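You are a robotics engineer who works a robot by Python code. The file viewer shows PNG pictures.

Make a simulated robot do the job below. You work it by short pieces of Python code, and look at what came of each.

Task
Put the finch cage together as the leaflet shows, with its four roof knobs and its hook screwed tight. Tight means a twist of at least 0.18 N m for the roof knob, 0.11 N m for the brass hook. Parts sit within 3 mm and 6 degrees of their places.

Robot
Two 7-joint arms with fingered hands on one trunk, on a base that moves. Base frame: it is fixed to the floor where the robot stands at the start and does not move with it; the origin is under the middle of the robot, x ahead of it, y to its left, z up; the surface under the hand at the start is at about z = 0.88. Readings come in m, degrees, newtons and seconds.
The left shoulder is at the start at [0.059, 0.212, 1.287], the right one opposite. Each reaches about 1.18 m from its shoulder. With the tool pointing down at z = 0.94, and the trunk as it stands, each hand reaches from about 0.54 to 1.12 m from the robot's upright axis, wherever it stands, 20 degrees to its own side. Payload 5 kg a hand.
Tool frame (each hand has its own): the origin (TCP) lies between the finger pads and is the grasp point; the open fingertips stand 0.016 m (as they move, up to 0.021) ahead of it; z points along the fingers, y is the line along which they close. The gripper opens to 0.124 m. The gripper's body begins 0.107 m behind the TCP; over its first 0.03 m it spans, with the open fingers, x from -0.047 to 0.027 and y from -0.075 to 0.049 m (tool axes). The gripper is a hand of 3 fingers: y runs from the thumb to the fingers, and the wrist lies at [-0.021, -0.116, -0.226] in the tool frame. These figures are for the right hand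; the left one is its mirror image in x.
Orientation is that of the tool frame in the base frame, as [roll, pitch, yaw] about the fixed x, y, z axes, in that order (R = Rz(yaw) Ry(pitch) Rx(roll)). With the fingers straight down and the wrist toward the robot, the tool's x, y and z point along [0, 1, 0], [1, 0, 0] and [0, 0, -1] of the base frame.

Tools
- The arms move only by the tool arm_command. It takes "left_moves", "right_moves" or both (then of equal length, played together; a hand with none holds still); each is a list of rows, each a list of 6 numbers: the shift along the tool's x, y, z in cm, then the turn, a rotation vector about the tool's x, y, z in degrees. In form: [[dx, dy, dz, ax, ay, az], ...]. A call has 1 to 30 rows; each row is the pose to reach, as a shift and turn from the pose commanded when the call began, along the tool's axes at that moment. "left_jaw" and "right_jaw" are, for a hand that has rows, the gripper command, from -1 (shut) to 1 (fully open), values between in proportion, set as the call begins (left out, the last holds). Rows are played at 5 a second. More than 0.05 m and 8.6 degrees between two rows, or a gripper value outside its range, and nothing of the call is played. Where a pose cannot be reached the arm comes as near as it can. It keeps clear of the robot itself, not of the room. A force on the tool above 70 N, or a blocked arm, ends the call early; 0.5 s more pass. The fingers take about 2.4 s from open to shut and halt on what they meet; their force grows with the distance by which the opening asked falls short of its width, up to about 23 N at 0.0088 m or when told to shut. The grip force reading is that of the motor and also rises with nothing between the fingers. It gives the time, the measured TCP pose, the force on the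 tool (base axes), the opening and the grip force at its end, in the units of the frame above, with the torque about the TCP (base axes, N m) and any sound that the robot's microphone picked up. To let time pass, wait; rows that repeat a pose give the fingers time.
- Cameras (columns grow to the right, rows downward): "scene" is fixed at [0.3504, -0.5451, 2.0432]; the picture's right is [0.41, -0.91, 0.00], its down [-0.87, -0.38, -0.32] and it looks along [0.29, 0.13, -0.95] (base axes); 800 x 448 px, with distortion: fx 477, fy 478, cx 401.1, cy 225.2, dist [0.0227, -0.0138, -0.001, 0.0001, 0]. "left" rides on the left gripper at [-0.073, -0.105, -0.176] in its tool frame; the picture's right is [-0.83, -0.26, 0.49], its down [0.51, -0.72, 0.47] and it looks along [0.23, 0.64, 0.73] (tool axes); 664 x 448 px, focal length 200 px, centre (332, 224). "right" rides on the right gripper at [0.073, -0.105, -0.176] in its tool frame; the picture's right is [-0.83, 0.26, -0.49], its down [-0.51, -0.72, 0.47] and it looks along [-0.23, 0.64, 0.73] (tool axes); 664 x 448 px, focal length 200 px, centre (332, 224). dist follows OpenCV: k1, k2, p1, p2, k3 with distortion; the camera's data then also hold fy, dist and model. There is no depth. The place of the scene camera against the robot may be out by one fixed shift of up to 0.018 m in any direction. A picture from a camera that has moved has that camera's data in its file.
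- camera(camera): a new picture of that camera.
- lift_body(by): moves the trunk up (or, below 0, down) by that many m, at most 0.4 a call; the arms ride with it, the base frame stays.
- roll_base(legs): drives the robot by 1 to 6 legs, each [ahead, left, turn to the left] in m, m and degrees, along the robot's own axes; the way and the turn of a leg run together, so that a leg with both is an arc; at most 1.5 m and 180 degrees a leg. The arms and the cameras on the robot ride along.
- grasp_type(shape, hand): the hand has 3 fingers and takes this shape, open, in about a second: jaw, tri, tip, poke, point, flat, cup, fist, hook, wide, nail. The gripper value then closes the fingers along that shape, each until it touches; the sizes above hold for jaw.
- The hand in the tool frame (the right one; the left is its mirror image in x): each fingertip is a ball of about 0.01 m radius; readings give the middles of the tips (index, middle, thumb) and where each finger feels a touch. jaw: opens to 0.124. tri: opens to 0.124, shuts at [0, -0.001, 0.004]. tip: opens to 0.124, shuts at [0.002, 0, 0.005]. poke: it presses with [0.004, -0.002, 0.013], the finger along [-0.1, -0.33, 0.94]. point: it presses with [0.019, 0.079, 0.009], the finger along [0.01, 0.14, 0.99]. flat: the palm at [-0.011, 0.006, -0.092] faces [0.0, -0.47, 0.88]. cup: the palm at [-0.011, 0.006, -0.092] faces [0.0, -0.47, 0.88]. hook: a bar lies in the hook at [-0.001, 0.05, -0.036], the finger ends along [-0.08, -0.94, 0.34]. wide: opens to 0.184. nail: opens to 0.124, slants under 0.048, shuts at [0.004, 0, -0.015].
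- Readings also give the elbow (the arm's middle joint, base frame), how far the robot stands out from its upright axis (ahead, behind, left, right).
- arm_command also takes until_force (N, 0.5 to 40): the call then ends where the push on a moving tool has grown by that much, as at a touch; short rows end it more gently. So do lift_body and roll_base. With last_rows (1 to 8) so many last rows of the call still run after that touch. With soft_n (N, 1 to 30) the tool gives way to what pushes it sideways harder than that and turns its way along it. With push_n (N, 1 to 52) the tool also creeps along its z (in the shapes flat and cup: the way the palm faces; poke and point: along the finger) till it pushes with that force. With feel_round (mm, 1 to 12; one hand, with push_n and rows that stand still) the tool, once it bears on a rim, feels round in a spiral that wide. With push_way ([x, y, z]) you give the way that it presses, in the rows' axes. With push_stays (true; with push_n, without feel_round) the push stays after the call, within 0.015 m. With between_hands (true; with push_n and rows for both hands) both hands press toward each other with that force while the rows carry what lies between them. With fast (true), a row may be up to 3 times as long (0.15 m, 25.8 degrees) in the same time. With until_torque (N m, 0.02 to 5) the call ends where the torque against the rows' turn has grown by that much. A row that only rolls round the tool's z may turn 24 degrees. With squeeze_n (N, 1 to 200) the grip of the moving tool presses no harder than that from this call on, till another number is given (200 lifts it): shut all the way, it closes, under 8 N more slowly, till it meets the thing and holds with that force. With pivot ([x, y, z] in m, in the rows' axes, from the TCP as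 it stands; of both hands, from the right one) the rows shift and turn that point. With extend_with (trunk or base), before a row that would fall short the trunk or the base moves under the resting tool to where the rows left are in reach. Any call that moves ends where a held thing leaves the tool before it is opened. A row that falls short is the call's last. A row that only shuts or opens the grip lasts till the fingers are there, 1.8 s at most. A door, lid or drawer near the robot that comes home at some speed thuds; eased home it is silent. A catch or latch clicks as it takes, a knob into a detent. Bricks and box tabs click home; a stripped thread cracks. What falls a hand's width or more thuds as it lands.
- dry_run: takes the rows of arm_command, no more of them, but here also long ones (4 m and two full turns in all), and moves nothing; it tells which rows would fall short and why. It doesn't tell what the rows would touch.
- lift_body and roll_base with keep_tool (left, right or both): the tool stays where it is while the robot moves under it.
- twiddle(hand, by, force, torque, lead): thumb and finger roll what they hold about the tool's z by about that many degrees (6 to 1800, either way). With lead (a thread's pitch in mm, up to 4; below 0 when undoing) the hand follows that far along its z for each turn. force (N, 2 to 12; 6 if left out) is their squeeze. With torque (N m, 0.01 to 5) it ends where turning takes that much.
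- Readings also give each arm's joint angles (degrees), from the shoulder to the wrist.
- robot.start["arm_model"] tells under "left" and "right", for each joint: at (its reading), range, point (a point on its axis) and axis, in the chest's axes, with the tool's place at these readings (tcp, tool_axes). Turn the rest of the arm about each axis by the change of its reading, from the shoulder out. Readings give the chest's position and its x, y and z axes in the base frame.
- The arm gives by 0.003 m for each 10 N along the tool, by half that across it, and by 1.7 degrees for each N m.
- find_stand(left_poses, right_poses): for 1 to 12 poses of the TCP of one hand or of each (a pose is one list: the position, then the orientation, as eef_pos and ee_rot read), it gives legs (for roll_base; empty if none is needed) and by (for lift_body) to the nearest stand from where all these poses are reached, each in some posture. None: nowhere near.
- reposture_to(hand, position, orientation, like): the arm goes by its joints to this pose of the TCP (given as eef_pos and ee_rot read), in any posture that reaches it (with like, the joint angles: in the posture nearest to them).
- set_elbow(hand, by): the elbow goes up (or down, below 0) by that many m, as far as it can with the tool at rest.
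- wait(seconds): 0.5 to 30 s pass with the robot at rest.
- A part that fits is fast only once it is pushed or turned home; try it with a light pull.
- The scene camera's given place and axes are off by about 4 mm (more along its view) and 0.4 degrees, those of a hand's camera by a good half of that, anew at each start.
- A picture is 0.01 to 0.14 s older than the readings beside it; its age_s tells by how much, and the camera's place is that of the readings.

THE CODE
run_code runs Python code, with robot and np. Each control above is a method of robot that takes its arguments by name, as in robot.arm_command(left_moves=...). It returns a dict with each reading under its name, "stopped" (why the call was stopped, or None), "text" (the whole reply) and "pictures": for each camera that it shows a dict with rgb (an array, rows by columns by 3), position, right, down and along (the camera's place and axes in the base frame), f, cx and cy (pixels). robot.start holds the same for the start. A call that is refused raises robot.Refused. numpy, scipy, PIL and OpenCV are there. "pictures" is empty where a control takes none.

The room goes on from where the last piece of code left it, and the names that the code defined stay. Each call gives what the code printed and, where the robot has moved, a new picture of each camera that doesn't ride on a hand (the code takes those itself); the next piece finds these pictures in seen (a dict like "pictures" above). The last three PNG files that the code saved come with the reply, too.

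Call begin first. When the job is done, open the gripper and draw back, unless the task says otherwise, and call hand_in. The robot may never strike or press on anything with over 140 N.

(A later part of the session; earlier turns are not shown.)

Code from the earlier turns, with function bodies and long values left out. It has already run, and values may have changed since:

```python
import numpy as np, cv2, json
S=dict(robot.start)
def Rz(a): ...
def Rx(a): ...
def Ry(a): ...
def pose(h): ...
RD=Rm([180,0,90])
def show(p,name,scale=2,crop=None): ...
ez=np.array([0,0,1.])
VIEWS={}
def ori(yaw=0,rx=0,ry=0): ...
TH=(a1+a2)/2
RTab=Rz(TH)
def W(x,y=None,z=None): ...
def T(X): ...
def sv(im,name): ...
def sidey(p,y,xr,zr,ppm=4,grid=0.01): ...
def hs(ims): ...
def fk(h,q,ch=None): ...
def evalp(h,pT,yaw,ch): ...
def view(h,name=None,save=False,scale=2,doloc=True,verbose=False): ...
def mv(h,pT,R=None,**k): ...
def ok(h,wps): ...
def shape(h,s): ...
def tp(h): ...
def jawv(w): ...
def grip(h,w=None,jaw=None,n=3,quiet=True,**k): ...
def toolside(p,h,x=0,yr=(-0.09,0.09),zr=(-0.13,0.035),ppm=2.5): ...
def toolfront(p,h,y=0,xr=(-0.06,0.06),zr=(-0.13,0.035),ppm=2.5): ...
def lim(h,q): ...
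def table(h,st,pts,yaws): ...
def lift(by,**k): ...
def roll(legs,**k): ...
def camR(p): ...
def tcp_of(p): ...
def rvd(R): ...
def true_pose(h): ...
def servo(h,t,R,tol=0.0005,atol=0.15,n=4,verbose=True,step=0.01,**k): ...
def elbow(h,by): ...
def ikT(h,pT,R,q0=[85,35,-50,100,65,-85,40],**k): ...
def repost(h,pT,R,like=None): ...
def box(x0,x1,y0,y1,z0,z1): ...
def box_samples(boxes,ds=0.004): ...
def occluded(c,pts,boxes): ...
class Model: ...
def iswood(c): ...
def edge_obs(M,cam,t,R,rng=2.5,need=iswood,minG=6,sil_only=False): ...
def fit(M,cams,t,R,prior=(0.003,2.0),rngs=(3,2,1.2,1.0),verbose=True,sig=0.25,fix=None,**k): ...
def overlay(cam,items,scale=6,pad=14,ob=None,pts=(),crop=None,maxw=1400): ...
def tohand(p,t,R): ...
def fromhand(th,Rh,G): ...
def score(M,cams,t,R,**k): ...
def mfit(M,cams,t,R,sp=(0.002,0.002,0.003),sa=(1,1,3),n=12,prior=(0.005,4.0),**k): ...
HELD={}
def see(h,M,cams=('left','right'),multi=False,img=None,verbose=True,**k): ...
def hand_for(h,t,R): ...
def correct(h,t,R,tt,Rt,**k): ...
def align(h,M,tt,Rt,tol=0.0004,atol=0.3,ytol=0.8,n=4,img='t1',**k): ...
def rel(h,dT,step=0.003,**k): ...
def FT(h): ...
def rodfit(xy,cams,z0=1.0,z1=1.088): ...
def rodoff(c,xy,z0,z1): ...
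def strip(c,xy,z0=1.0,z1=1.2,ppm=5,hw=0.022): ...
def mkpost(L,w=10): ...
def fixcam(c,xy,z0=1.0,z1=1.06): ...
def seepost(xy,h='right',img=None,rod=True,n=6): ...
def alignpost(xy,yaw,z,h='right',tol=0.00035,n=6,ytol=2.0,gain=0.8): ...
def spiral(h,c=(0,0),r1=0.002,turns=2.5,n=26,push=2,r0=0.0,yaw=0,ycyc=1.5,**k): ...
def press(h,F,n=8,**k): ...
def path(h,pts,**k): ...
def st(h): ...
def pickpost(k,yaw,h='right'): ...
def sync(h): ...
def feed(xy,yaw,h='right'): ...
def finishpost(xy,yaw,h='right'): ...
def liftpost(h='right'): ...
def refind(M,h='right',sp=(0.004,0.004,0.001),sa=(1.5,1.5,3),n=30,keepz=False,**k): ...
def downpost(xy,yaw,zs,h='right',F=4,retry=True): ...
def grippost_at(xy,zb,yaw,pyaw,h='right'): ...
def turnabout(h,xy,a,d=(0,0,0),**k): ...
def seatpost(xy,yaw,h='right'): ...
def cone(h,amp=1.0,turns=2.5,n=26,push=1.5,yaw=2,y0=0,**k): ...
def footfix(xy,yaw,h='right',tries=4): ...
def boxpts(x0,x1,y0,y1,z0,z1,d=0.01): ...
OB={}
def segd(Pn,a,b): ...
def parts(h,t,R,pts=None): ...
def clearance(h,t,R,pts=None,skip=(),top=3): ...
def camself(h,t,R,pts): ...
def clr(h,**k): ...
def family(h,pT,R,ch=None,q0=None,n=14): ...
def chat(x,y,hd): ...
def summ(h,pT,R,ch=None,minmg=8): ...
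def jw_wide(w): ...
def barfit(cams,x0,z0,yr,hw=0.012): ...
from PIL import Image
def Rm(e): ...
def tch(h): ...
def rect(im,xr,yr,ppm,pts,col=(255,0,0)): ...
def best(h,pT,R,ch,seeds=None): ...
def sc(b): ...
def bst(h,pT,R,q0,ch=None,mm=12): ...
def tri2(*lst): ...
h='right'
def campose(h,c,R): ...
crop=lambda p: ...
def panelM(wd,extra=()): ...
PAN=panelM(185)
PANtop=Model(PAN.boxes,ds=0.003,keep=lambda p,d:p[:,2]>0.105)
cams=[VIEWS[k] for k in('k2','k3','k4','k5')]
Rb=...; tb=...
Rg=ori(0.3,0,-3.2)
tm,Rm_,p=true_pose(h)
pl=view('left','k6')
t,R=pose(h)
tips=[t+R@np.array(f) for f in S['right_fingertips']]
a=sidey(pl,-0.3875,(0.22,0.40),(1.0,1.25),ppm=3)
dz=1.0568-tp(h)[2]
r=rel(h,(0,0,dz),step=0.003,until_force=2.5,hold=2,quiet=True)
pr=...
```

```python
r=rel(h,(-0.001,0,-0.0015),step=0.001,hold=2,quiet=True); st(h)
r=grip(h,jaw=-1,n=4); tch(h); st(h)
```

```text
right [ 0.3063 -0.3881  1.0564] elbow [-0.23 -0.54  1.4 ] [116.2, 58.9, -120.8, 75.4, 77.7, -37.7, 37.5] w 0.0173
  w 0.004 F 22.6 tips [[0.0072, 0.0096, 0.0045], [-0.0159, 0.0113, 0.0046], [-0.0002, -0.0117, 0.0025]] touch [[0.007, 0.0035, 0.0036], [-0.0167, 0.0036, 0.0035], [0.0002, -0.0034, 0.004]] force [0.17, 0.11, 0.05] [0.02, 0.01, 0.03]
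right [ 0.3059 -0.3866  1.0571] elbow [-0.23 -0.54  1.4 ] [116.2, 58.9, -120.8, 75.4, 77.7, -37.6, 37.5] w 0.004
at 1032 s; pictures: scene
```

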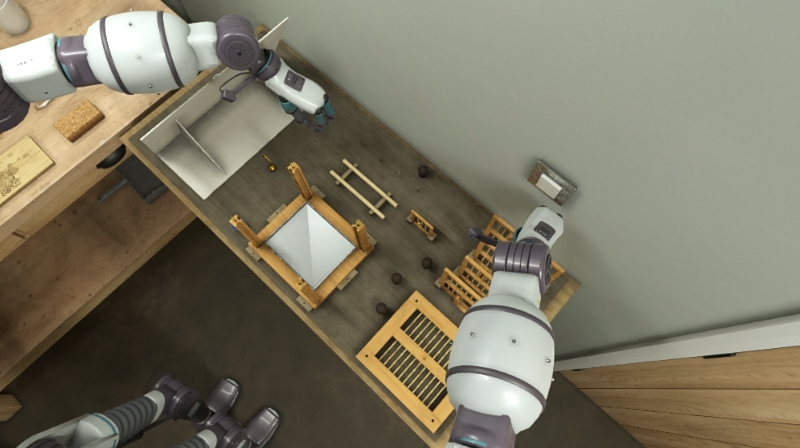

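```python
Rg=ori(0.3,0,-4.4)
r=path(h,[((0.3028,-0.3878,1.061),Rg),((0.3025,-0.3878,1.088),Rg)],step=0.004,until_force=7); st(h); tch(h); print(r['stopped'])
if not r['stopped']:
    r=path(h,[((0.288,-0.3878,1.098),Rg)],step=0.005,until_force=4); st(h); tch(h)
if not r['stopped']:
    r=path(h,[((0.285,-0.30,1.115),Rg)],step=0.005,until_force=4); st(h); tch(h)
pr=view('right','r',save=True); pl=view('left','l',save=True)
```

```text
t=1033.3 stop=stopped in row 5 (right hand): the force on the tool changed by as much as was asked; the commanded pose now lies on the row's line, as far along as the tool got pos=[0.7148, -0.6635, 1.0694] rot=[175.7, 0.0, 71.5] F=[-0.6, -0.4, 6.1] T=[-0.05, 0.05, 0.07] w=0.0015 gf=23.0
   > right_touch: [-, [-0.0186, 0.0026, 0.0108], -]
   > right joints allow a turn about the tool's z of: [130.0, -90.0]
   > stopped in row 5 (right hand): the force on the tool changed by as much as was asked; the commanded pose now lies on the row's line, as far along as the tool got
   err [  1.8  -0.2 -18.6] [ 0.05  0.09 -0.32]
right [ 0.3043 -0.3874  1.0694] elbow [-0.23 -0.55  1.41] [118.4, 59.7, -122.1, 77.2, 76.4, -37.4, 38.9] w 0.0015
  w 0.0015 F 23.0 tips [[0.009, 0.0065, 0.0043], [-0.0146, 0.0068, 0.0038], [-0.0004, -0.005, 0.0009]] touch [None, [-0.0186, 0.0026, 0.0108], None] force None [-0.05, 0.05, 0.07]
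stopped in row 5 (right hand): the force on the tool changed by as much as was asked; the commanded pose now lies on the row's line, as far along as the tool got
at 1033 s; pictures: scene, r.png, l.png
```

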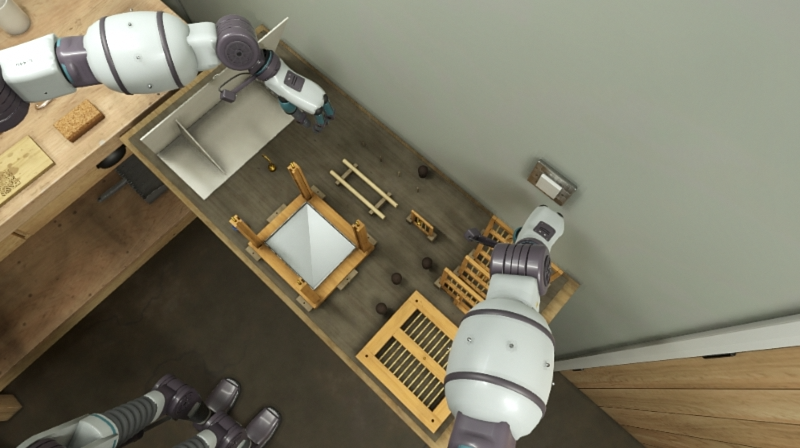

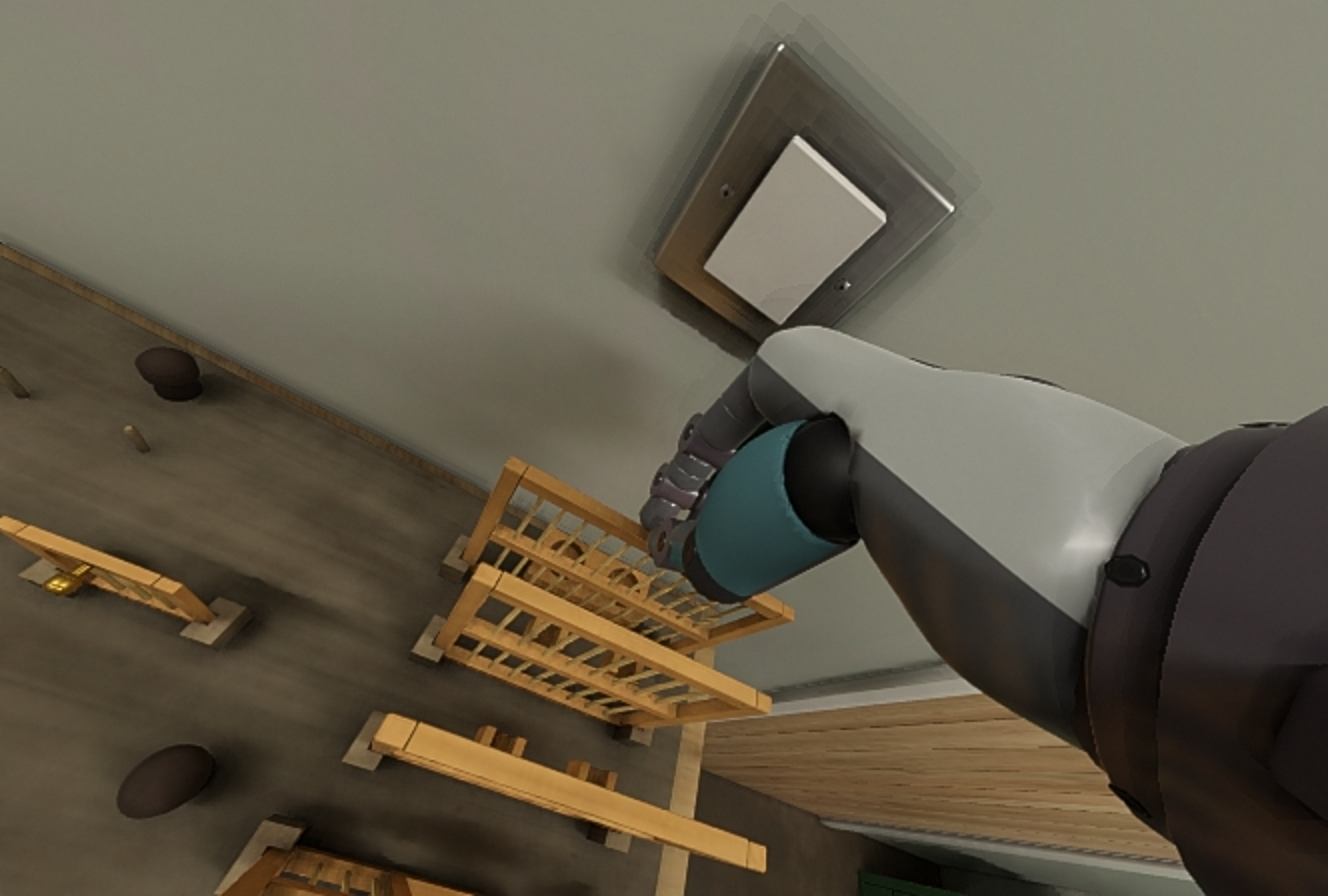

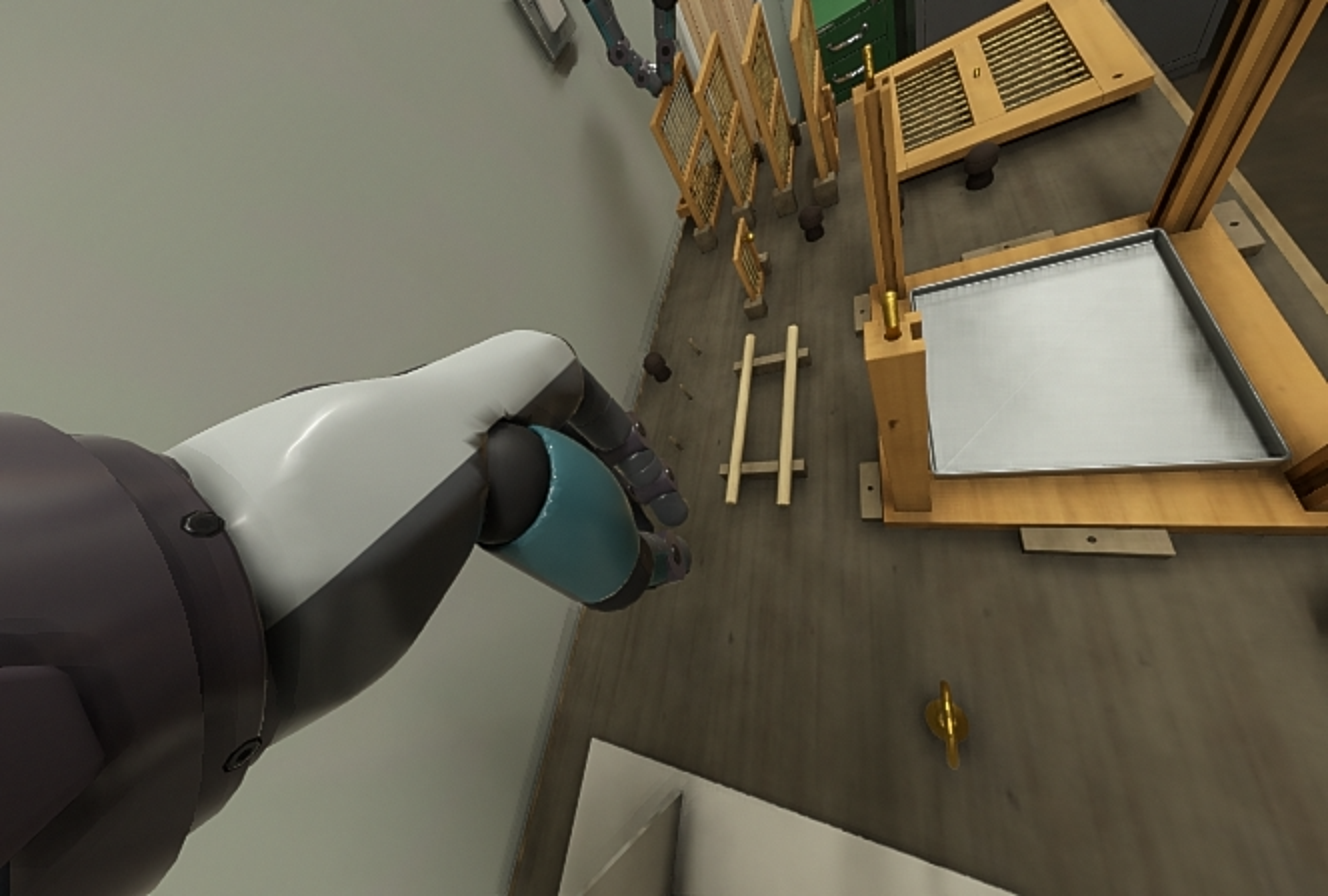

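```python
sync(h); grip(h,w=0.017,n=3); tch(h); sync(h)
Rg=ori(0.3,0,-3.2)
pr=view('right','k7'); pl=view('left','k5'); t1,R1=fit(PANtop,[pr,pl],tb,Rb,prior=(0.002,1.0)); print(T(t1+R1@[0,0,0.1605]),rvd(RTab.T@R1))
r=path(h,[((0.3055,-0.3875,1.069),Rg),((0.3055,-0.3875,1.0548),Rg)],step=0.003,until_force=2.5); st(h); tch(h)
pr=view('right','k7'); t1,R1=fit(PANtop,[pr,pl],t1,R1,prior=(0.002,1.0)); th,Rh=tcp_of(pr); print('rail in tool',Rh.T@(t1+R1@[0,0,0.1605]-th))
r=grip(h,jaw=-1,n=4); tch(h); st(h)
for i in range(4):
    r=rel(h,(0,0,0.0015),step=0.0015,hold=3,quiet=True); print(tp(h)); tch(h)
    if S['right_mean force'][2]<-5: break
pr=view('right','k7'); pl=view('left','k5'); t2,R2=mfit(PANtop,[pr,pl],t1+ez*0.003,R1,sp=(0.001,0.001,0.003),sa=(0.5,0.5,0.5),n=8); print(T(t2+R2@[0,0,0.1605]),rvd(RTab.T@R2))
```

```text
w 0.0165 F 0.0 tips [[0.0085, 0.017, 0.0043], [-0.0158, 0.0172, 0.0051], [-0.0003, -0.0203, 0.0043]] touch None force [0.18, 0.26, 0.59] [-0.01, 0.01, 0.0]
  fit n [190, 197] med 0.23 d [ 1.3 -1.4  0.3] [-0.48 -0.47 -0.61] sd [0.63 0.28 0.22] [0.12 0.27 0.06]
[ 0.307  -0.3895  1.0532] [-0.1753  0.9126 -0.1677]
right [ 0.3055 -0.3882  1.052 ] elbow [-0.23 -0.54  1.4 ] [116.5, 59.1, -121.6, 75.6, 77.8, -36.6, 37.2] w 0.0165
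  w 0.0165 F 0.1 tips [[0.0085, 0.017, 0.0043], [-0.0158, 0.0172, 0.0051], [-0.0003, -0.0203, 0.0043]] touch None force [-0.21, -0.2, -0.05] [-0.02, -0.02, 0.01]
  fit n [193, 204] med 0.25 d [-2.1  1.1 -0.1] [0.2  1.04 0.18] sd [0.5  0.23 0.17] [0.1  0.2  0.05]
rail in tool [-0.0016  0.003   0.0005]
  w 0.0028 F 22.7 tips [[0.0074, 0.0104, 0.0046], [-0.015, 0.0106, 0.0052], [-0.0001, -0.0125, 0.0026]] touch [[0.0077, 0.0041, 0.0044], [-0.0144, 0.0026, 0.0037], [-0.0005, -0.0039, 0.0042]] force [0.06, 0.13, 0.39] [-0.01, 0.02, 0.02]
right [ 0.3056 -0.3882  1.0518] elbow [-0.23 -0.54  1.4 ] [116.6, 59.1, -121.6, 75.6, 77.8, -36.6, 37.2] w 0.0028
[ 0.3057 -0.3886  1.0548]
  w 0.0029 F 22.8 tips [[0.0074, 0.0104, 0.0046], [-0.015, 0.0106, 0.0052], [-0.0001, -0.0125, 0.0026]] touch [[0.008, 0.0039, 0.004], [-0.0144, 0.003, 0.0042], [-0.0003, -0.0044, 0.0046]] force [-0.05, 0.07, -0.18] [0.01, 0.02, 0.01]
[ 0.3056 -0.389   1.0564]
  w 0.0029 F 22.7 tips [[0.0074, 0.0104, 0.0046], [-0.015, 0.0106, 0.0052], [-0.0001, -0.0125, 0.0026]] touch [[0.007, 0.0049, 0.0036], [-0.0153, 0.0036, 0.0036], [0.0006, -0.0045, 0.0037]] force [0.04, 0.09, -0.89] [0.0, 0.02, 0.02]
[ 0.305  -0.3892  1.0578]
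  w 0.0029 F 22.8 tips [[0.0074, 0.0104, 0.0046], [-0.015, 0.0106, 0.0052], [-0.0001, -0.0125, 0.0026]] touch [[0.0076, 0.0041, 0.004], [-0.0156, 0.0026, 0.0042], [-0.0003, -0.0037, 0.004]] force [0.0, 0.13, -0.56] [0.01, 0.01, -0.02]
[ 0.3062 -0.3886  1.0586]
  w 0.0029 F 23.4 tips [[0.0074, 0.0104, 0.0046], [-0.015, 0.0106, 0.0052], [-0.0001, -0.0125, 0.0026]] touch [[0.0081, 0.0031, 0.0047], [-0.0145, 0.0032, 0.0043], [0.0, -0.0036, 0.0043]] force [0.2, -0.04, -0.6] [0.0, -0.03, 0.01]
  score 200.4  fit n [209, 191] med 0.23 d [0. 0. 0.] [ 0.   -0.02 -0.  ] sd [0.53 0.23 0.15] [0.1  0.21 0.06]
[ 0.3048 -0.3899  1.0604] [ 0.4722  0.4693 -0.2041]
at 1042 s; pictures: scene
```

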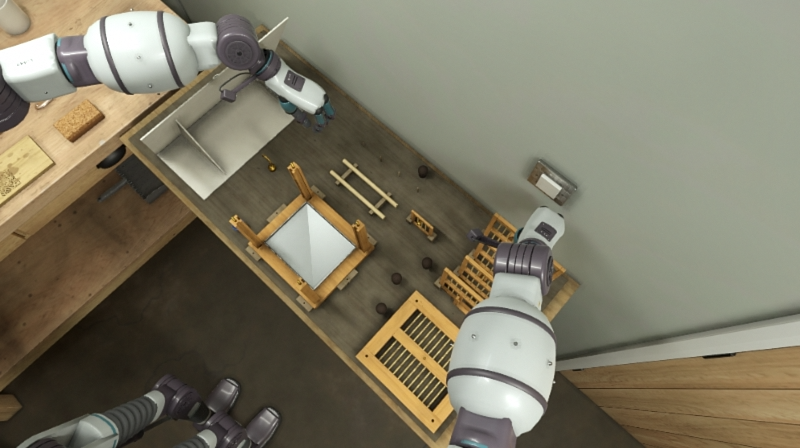

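```python
r=rel(h,(-0.001,0,0.026),step=0.002,until_force=3,hold=3,quiet=True); st(h); tch(h); print(r['stopped'])
if not r['stopped']:
    r=rel(h,(-0.016,0,0.010),step=0.004,until_force=3,hold=2,quiet=True); st(h); tch(h)
pr=view('right','r',save=True); pl=view('left','l',save=True)
```

```text
right [ 0.3051 -0.3886  1.0858] elbow [-0.23 -0.54  1.41] [118.8, 59.5, -121.3, 76.1, 79.3, -39.1, 35.6] w 0.0029
  w 0.0029 F 22.9 tips [[0.0074, 0.0104, 0.0046], [-0.015, 0.0106, 0.0052], [-0.0001, -0.0125, 0.0026]] touch [[0.0088, 0.0044, 0.0039], [-0.0145, 0.0029, 0.0032], [0.0001, -0.0033, 0.0047]] force [-0.22, 0.08, -0.43] [0.0, 0.01, -0.01]
None
right [ 0.2877 -0.3895  1.0938] elbow [-0.25 -0.56  1.41] [120.3, 61.7, -121.0, 79.8, 77.2, -40.7, 37.3] w 0.0029
  w 0.0029 F 22.8 tips [[0.0074, 0.0102, 0.0041], [-0.015, 0.0099, 0.0048], [-0.0001, -0.0125, 0.0026]] touch [[0.0082, 0.0032, 0.0044], [-0.0147, 0.0026, 0.0042], [0.0001, -0.0048, 0.0037]] force [0.23, 0.5, -1.0] [0.01, 0.02, 0.0]
at 1047 s; pictures: scene, r.png, l.png
```

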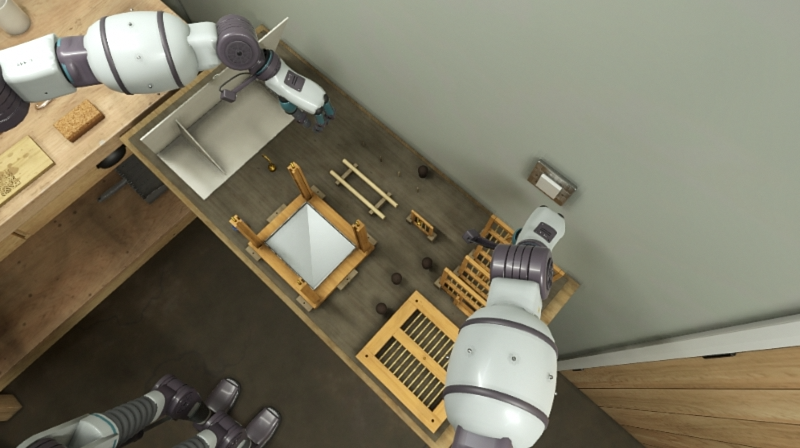

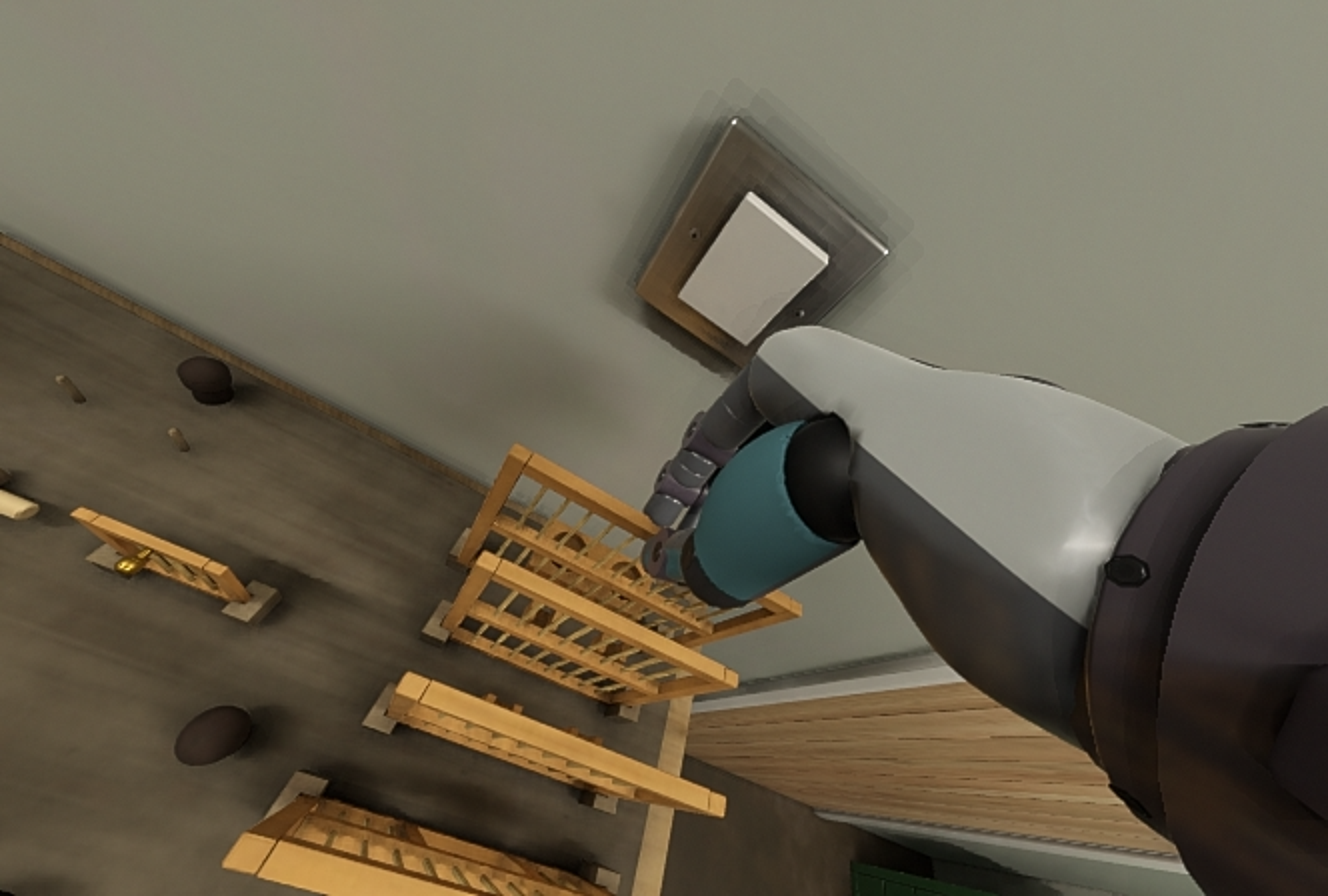

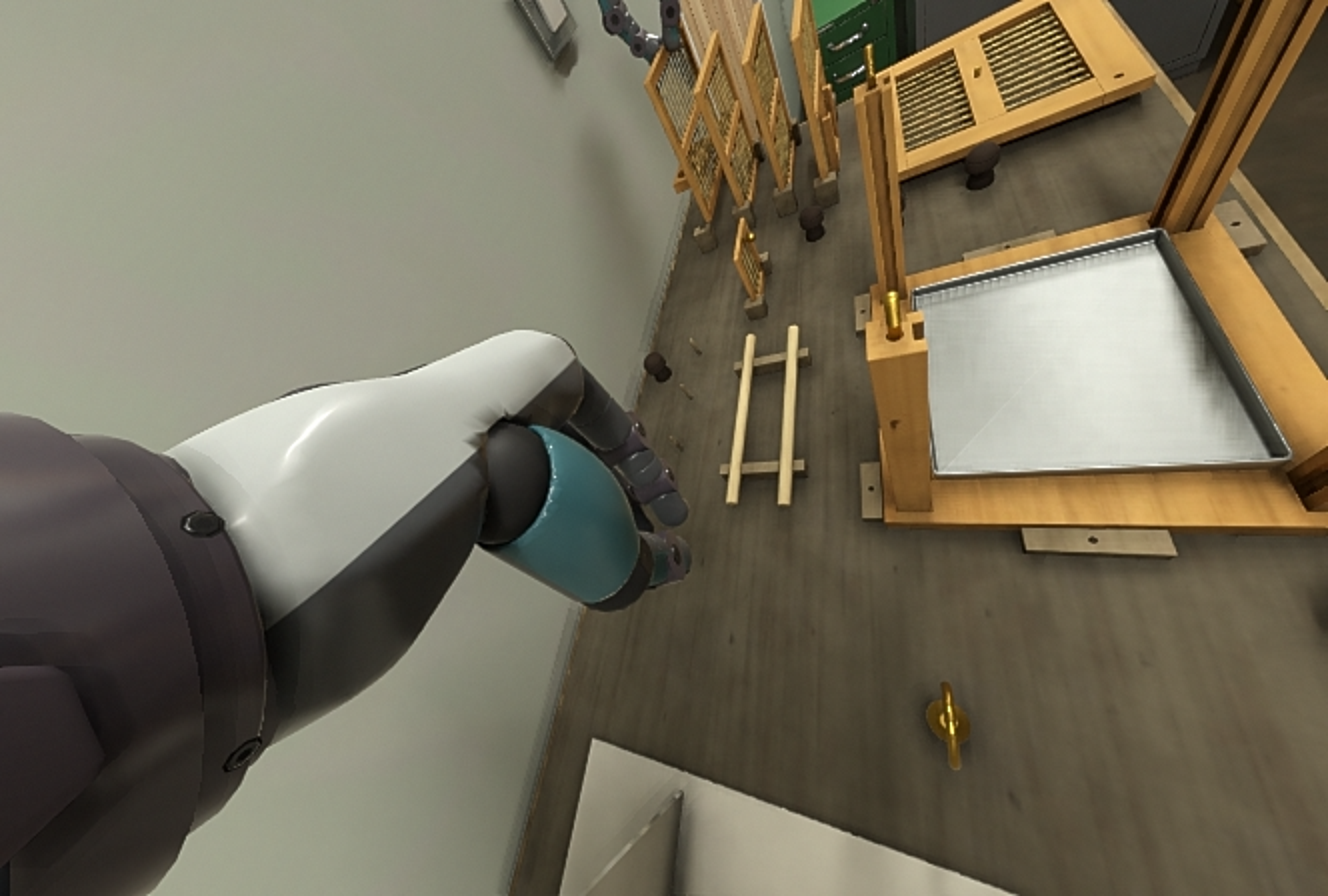

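```python
def hp(yaw,tilt=-3.2,lean=0): return Rz(TH)@Rz(yaw)@Rx(lean)@Ry(tilt)@RD
pr=VIEWS['r']; pl=VIEWS['l']
t2,R2=mfit(PANtop,[pr,pl],W(0.287,-0.39,0.935),RTab,sp=(0.001,0.001,0.003),sa=(0.5,0.5,0.5),n=6); print(T(t2),rvd(RTab.T@R2)); HELD[h]=tohand(pr,t2,R2); print(HELD[h][0])
OB.pop('back',None)
r=path(h,[((0.287,-0.33,1.10),hp(0.3)),((0.283,-0.19,1.125),hp(0.3))],step=0.012,hold=0); st(h); tch(h)
r=path(h,[((0.24,-0.16,1.272),hp(5))],step=0.02,hold=2); st(h); tch(h)
t2,R2=see(h,PAN,img='a'); 
```

```text
score 216.9  fit n [196, 212] med 0.21 d [-0.2  0.1 -0. ] [0.03 0.06 0.01] sd [0.48 0.25 0.15] [0.1  0.19 0.05]
[ 0.2885 -0.3859  0.9264] [ 1.2448 -0.3367  0.3571]
[ 0.0014 -0.0103  0.1679]
right [ 0.2833 -0.1914  1.1231] elbow [-0.18 -0.48  1.44] [122.6, 49.5, -120.2, 87.7, 67.8, -49.2, 60.2] w 0.0029
  w 0.0029 F 23.1 tips [[0.0086, 0.0098, 0.0045], [-0.015, 0.0099, 0.0048], [-0.0001, -0.0125, 0.0026]] touch [[0.0075, 0.0035, 0.0041], [-0.0156, 0.0025, 0.0034], [0.0, -0.0053, 0.0042]] force None [0.02, 0.02, -0.01]
right [ 0.2395 -0.1611  1.2698] elbow [-0.21 -0.5   1.5 ] [134.3, 51.1, -116.5, 93.3, 77.7, -58.6, 52.0] w 0.0023
  w 0.0023 F 23.0 tips [[0.0081, 0.0101, 0.0052], [-0.0153, 0.0112, 0.005], [-0.0001, -0.0125, 0.0026]] touch [[0.0092, 0.0034, 0.0041], [-0.0147, 0.0021, 0.0041], [-0.0003, -0.0035, 0.0039]] force [-0.19, 0.04, -0.89] [-0.01, -0.01, 0.04]
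  fit n [205, 405] med 0.22 d [-0.8 -2.8 -1.1] [-1.05  0.53 -0.23] sd [0.07 0.12 0.11] [0.06 0.03 0.03]
  obj [ 0.2372 -0.1626  1.1006] [0.15 0.17 4.69] inhand [-0.0014 -0.0112  0.169 ] [-0.02  3.71 -0.23] [6, 2]
at 1054 s; pictures: scene, a.png
```

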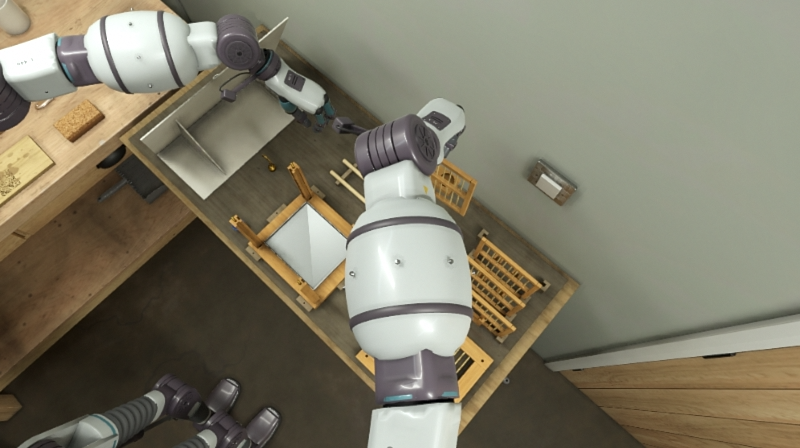

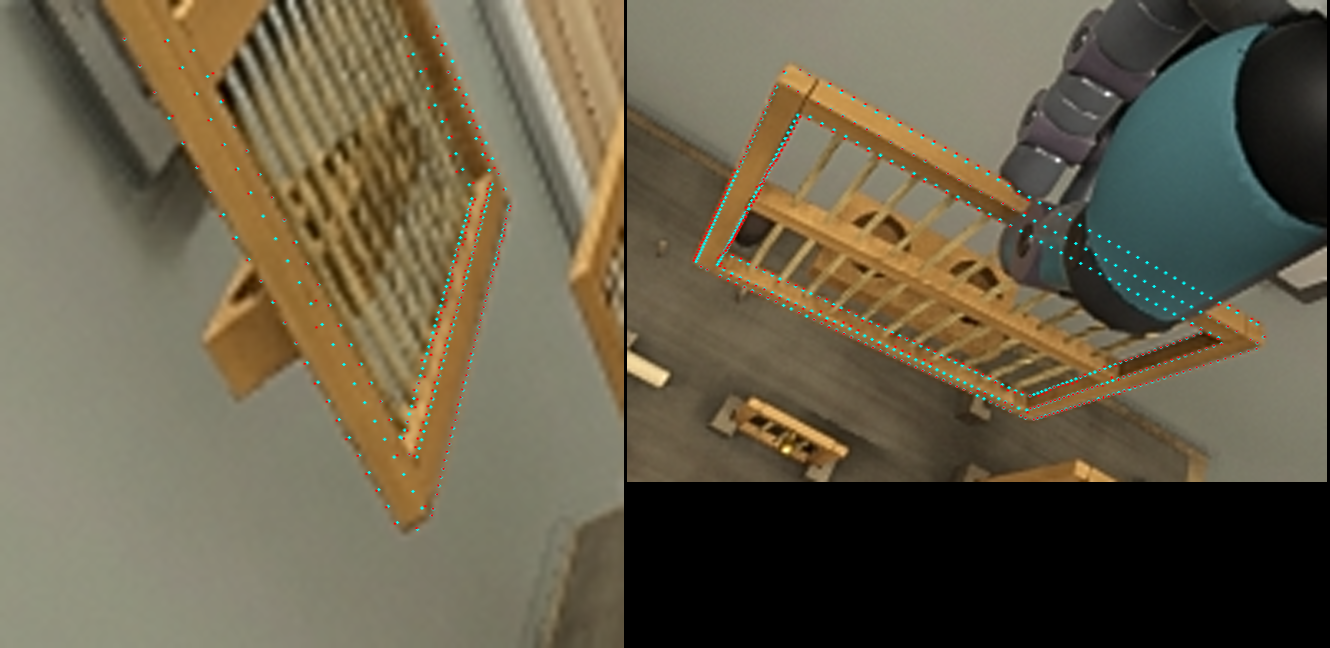

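```python
cr=lambda p:cv2.resize(p['rgb'][210:320,235:410],None,fx=3.6,fy=3.6,interpolation=cv2.INTER_CUBIC)
pn=view('right')
Image.fromarray(np.vstack([np.hstack([cr(VIEWS['k7']),cr(VIEWS['r'])]),np.hstack([cr(see.ps['right']),cr(pn)])])).save('a.png')
for p in (VIEWS['k7'],VIEWS['r'],see.ps['right'],pn):
    th,Rh=tcp_of(p); t,R=mfit(PAN,[p],*fromhand(th,Rh,HELD[h]),sp=(0.001,0.001,0.003),sa=(0.5,0.5,0.5),n=6); G=tohand(p,t,R); print('top in tool',G[0]+G[1]@[0,0,0.165])
print(S['time'])
```

```text
score 182.4  fit n [294] med 0.11 d [-0.  0. -0.] [0.04 0.   0.02] sd [0.11 0.13 0.24] [0.07 0.04 0.07]
top in tool [-0.0022 -0.0004  0.005 ]
  score 161.3  fit n [305] med 0.17 d [-0.   0.1  0.1] [ 0.03 -0.02  0.02] sd [0.11 0.19 0.28] [0.09 0.04 0.07]
top in tool [-0.0024 -0.001   0.0151]
  score 208.8  fit n [404] med 0.21 d [-0.  0.  0.] [-0. -0.  0.] sd [0.09 0.12 0.22] [0.07 0.03 0.06]
top in tool [-0.0015 -0.0006  0.0042]
  score 205.7  fit n [405] med 0.2 d [-0.  0.  0.] [ 0. -0.  0.] sd [0.1  0.12 0.22] [0.07 0.03 0.06]
top in tool [-0.0015 -0.0006  0.0042]
1053.5
at 1054 s; pictures: a.png
```

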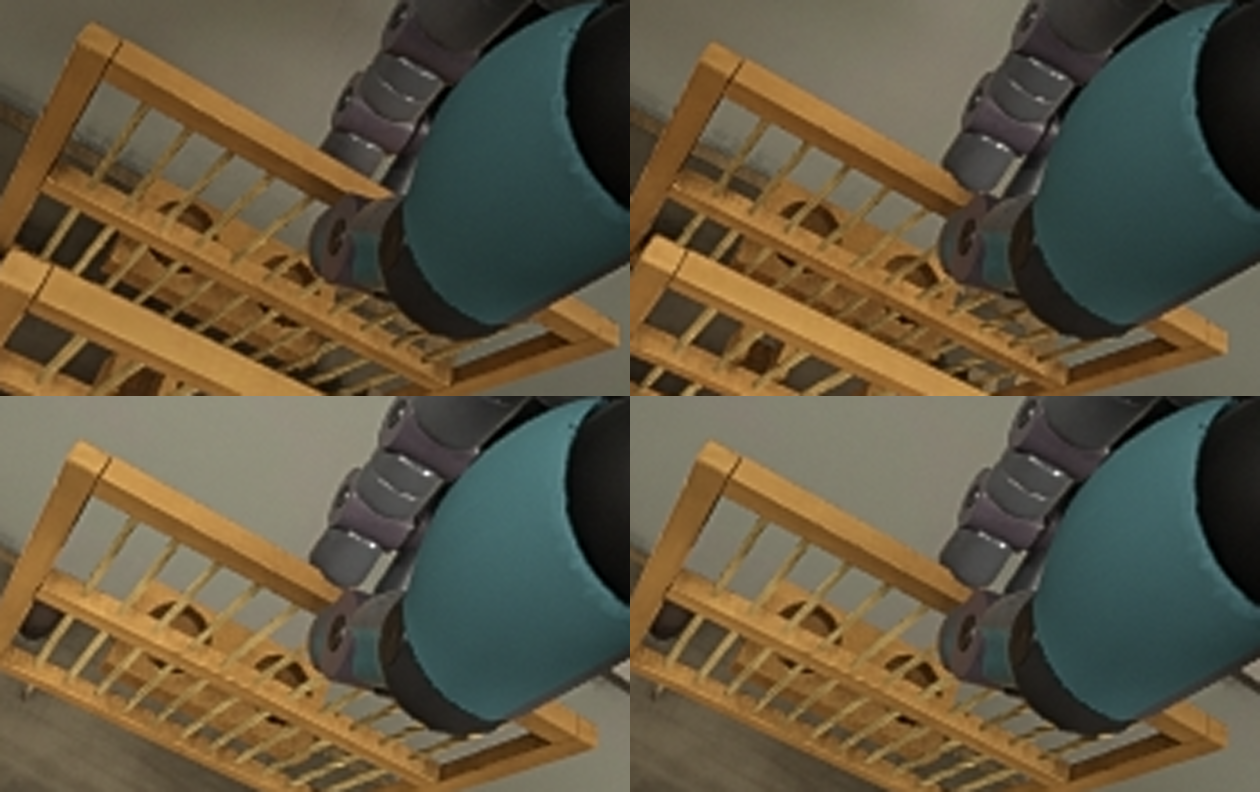

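```python
r=path(h,[((0.266,-0.192,1.20),hp(0.3)),((0.266,-0.192,1.072),hp(0.3))],step=0.02,hold=1); st(h); tch(h)
p1=view('right')
r=rel(h,(0,0,-0.014),step=0.002,until_force=2.0,quiet=True); st(h); tch(h)
p2=view('right'); pl=view('left','l',save=True)
Image.fromarray(np.hstack([cr(p1),cr(p2)])).save('a.png')
```

```text
right [ 0.2652 -0.1956  1.0701] elbow [-0.19 -0.49  1.43] [119.6, 50.5, -122.0, 90.5, 61.5, -46.9, 66.2] w 0.0022
  w 0.0022 F 22.9 tips [[0.0081, 0.0101, 0.0052], [-0.0153, 0.0112, 0.005], [-0.0001, -0.0125, 0.0026]] touch [[0.0094, 0.0033, 0.0041], [-0.0156, 0.0038, 0.0033], [-0.0002, -0.0039, 0.0045]] force None [0.0, 0.03, 0.0]
t=1058.4 stop=stopped in row 6 (right hand): the force on the tool changed by as much as was asked; the commanded pose now lies on the row's line, as far along as the tool got pos=[0.7393, -0.4668, 1.0612] rot=[176.3, 0.1, 71.7] F=[-0.9, -0.6, 0.5] T=[-0.03, -0.01, 0.02] w=0.0022 gf=22.3
   > right_touch: [[0.0096, 0.0039, 0.0044], [-0.0157, 0.0038, 0.0031], [-0.0002, -0.004, 0.004]]
   > right joints allow a turn about the tool's z of: [150.0, -140.0]
   > stopped in row 6 (right hand): the force on the tool changed by as much as was asked; the commanded pose now lies on the row's line, as far along as the tool got
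   err [-1.1 -0.7  3.2] [-0.25 -0.44 -0.12]
right [ 0.2652 -0.1931  1.0612] elbow [-0.18 -0.49  1.42] [118.6, 50.3, -121.8, 90.3, 60.7, -46.5, 66.8] w 0.0022
  w 0.0022 F 22.3 tips [[0.0081, 0.0101, 0.0052], [-0.0153, 0.0112, 0.005], [-0.0001, -0.0125, 0.0026]] touch [[0.0096, 0.0039, 0.0044], [-0.0157, 0.0038, 0.0031], [-0.0002, -0.004, 0.004]] force None [-0.03, -0.01, 0.02]
at 1058 s; pictures: scene, l.png, a.png
```

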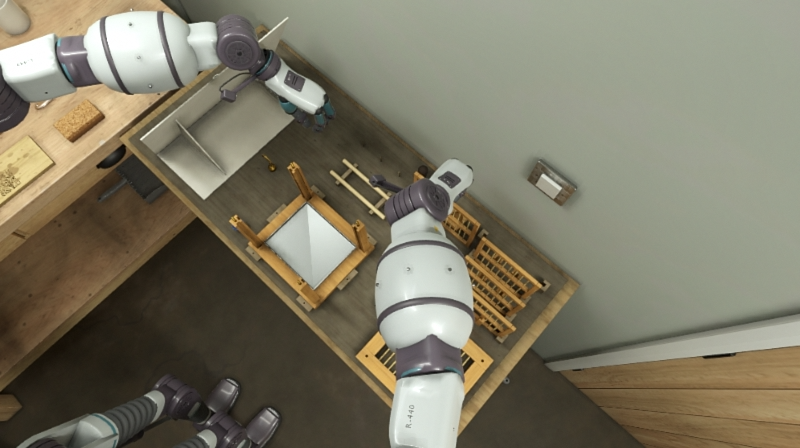

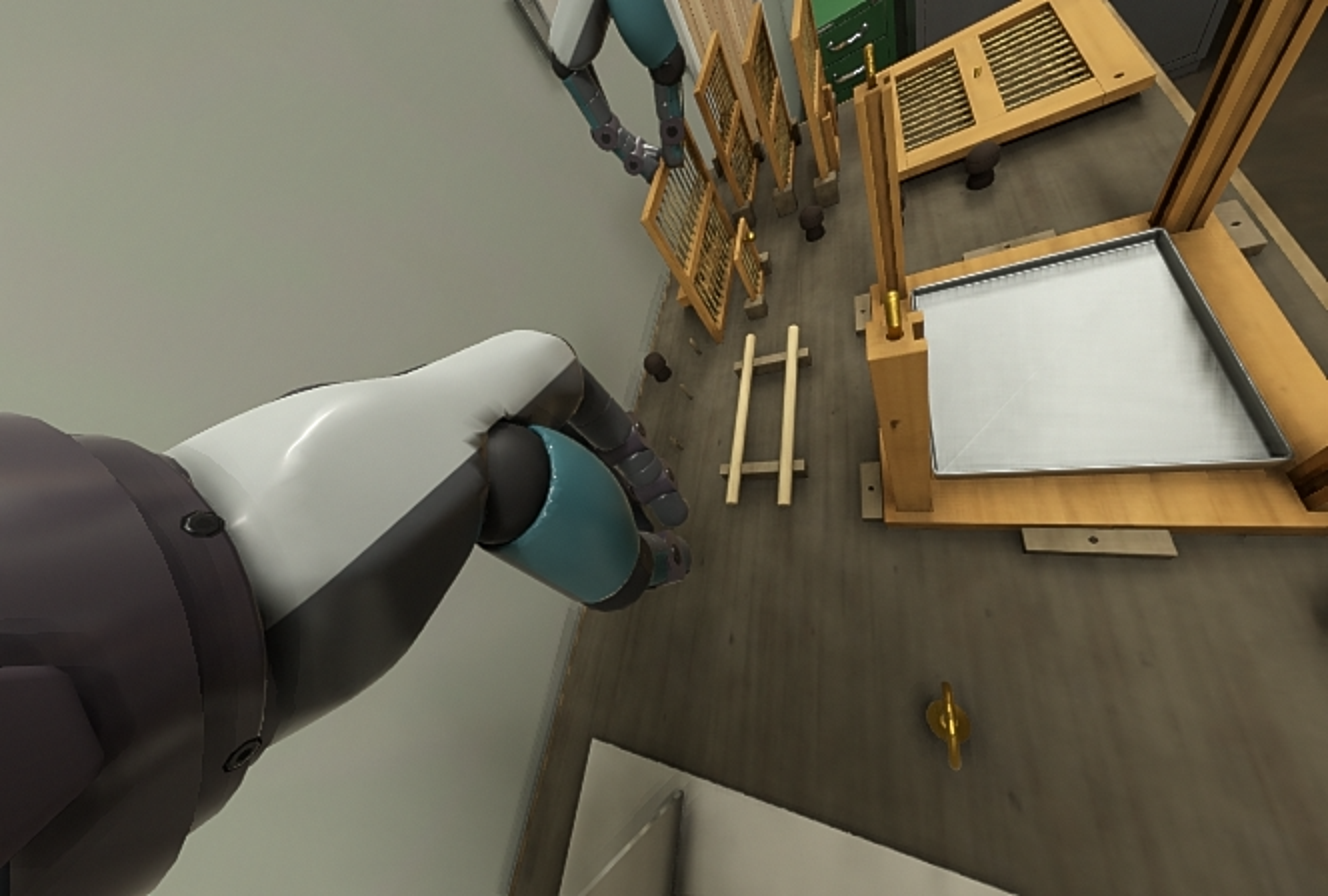

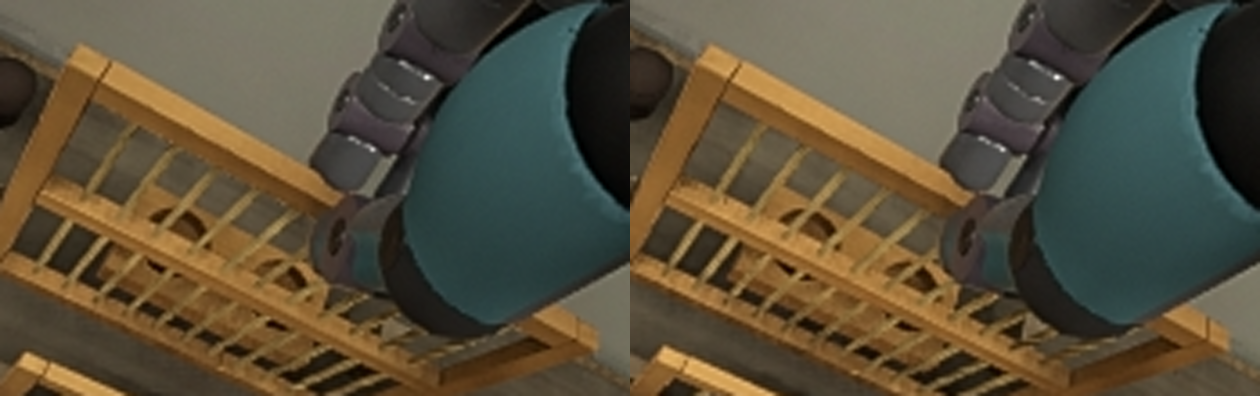

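```python
sync(h)
r=rel(h,(0,0,-0.002),step=0.002,hold=1,quiet=True); tch(h)
r=rel(h,(0,0,-0.0125),step=0.003,hold=2,quiet=True,jaw=jawv(0.011),until_force=12); st(h); tch(h)
r=grip(h,jaw=-1,n=4); tch(h); st(h)
p1=view('right')
r=rel(h,(0,0,0.012),step=0.003,hold=3,quiet=True); st(h); tch(h)
t2,R2=fromhand(*tcp_of(view('right')),HELD[h]); HELD[h]=(HELD[h][0]-[0,0,0.014],HELD[h][1])
t2,R2=see(h,PAN,multi=True,sp=(0.001,0.001,0.003),sa=(1,1,1),n=8,img='b')
Image.fromarray(np.hstack([cr(p1),cr(see.ps['right'])])).save('a.png')
```

```text
w 0.0022 F 22.5 tips [[0.0081, 0.0101, 0.0052], [-0.0153, 0.0112, 0.005], [-0.0001, -0.0125, 0.0026]] touch [[0.0093, 0.0041, 0.0041], [-0.0152, 0.0037, 0.0043], [0.0005, -0.0039, 0.0043]] force None [-0.02, -0.01, 0.02]
right [ 0.2663 -0.1928  1.0464] elbow [-0.18 -0.48  1.41] [117.3, 50.2, -121.6, 89.7, 60.2, -45.7, 67.2] w 0.0126
  w 0.0126 F 0.1 tips [[0.0092, 0.0147, 0.0053], [-0.0158, 0.0151, 0.0054], [-0.0006, -0.0174, 0.003]] touch None force [0.36, -0.2, 0.23] [0.04, -0.01, 0.03]
  w 0.0 F 22.3 tips [[0.0101, 0.0074, 0.0043], [-0.0167, 0.009, 0.0055], [0.0011, -0.0095, 0.0031]] touch [[0.0106, 0.0031, 0.0004], [-0.0151, 0.0013, 0.0039], [-0.0003, -0.0027, 0.0011]] force [0.21, -0.08, 0.01] [0.02, 0.04, -0.01]
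right [ 0.2663 -0.193   1.046 ] elbow [-0.18 -0.48  1.41] [117.3, 50.2, -121.6, 89.7, 60.2, -45.7, 67.2] w 0.0
right [ 0.265  -0.1942  1.0584] elbow [-0.19 -0.49  1.42] [118.0, 50.5, -121.1, 90.0, 61.0, -46.5, 66.3] w 0.0
  w 0.0 F 22.8 tips [[0.0096, 0.0066, 0.0043], [-0.0167, 0.009, 0.0055], [0.0009, -0.0102, 0.0021]] touch [[0.0107, 0.0032, 0.0001], [-0.0148, 0.0009, 0.0039], [0.0003, -0.0036, 0.001]] force [-0.02, 0.1, -0.48] [-0.03, -0.04, 0.03]
  score 420.0  fit n [396, 366] med 0.17 d [-0.1  0.   0.1] [0.02 0.03 0.01] sd [0.07 0.09 0.11] [0.05 0.03 0.03]
  obj [ 0.258  -0.1893  0.908 ] [2.04 2.45 0.47] inhand [ 0.0049 -0.0159  0.1491] [1.83 5.8  0.08] [6, None]
at 1064 s; pictures: scene, b.png, a.png
```

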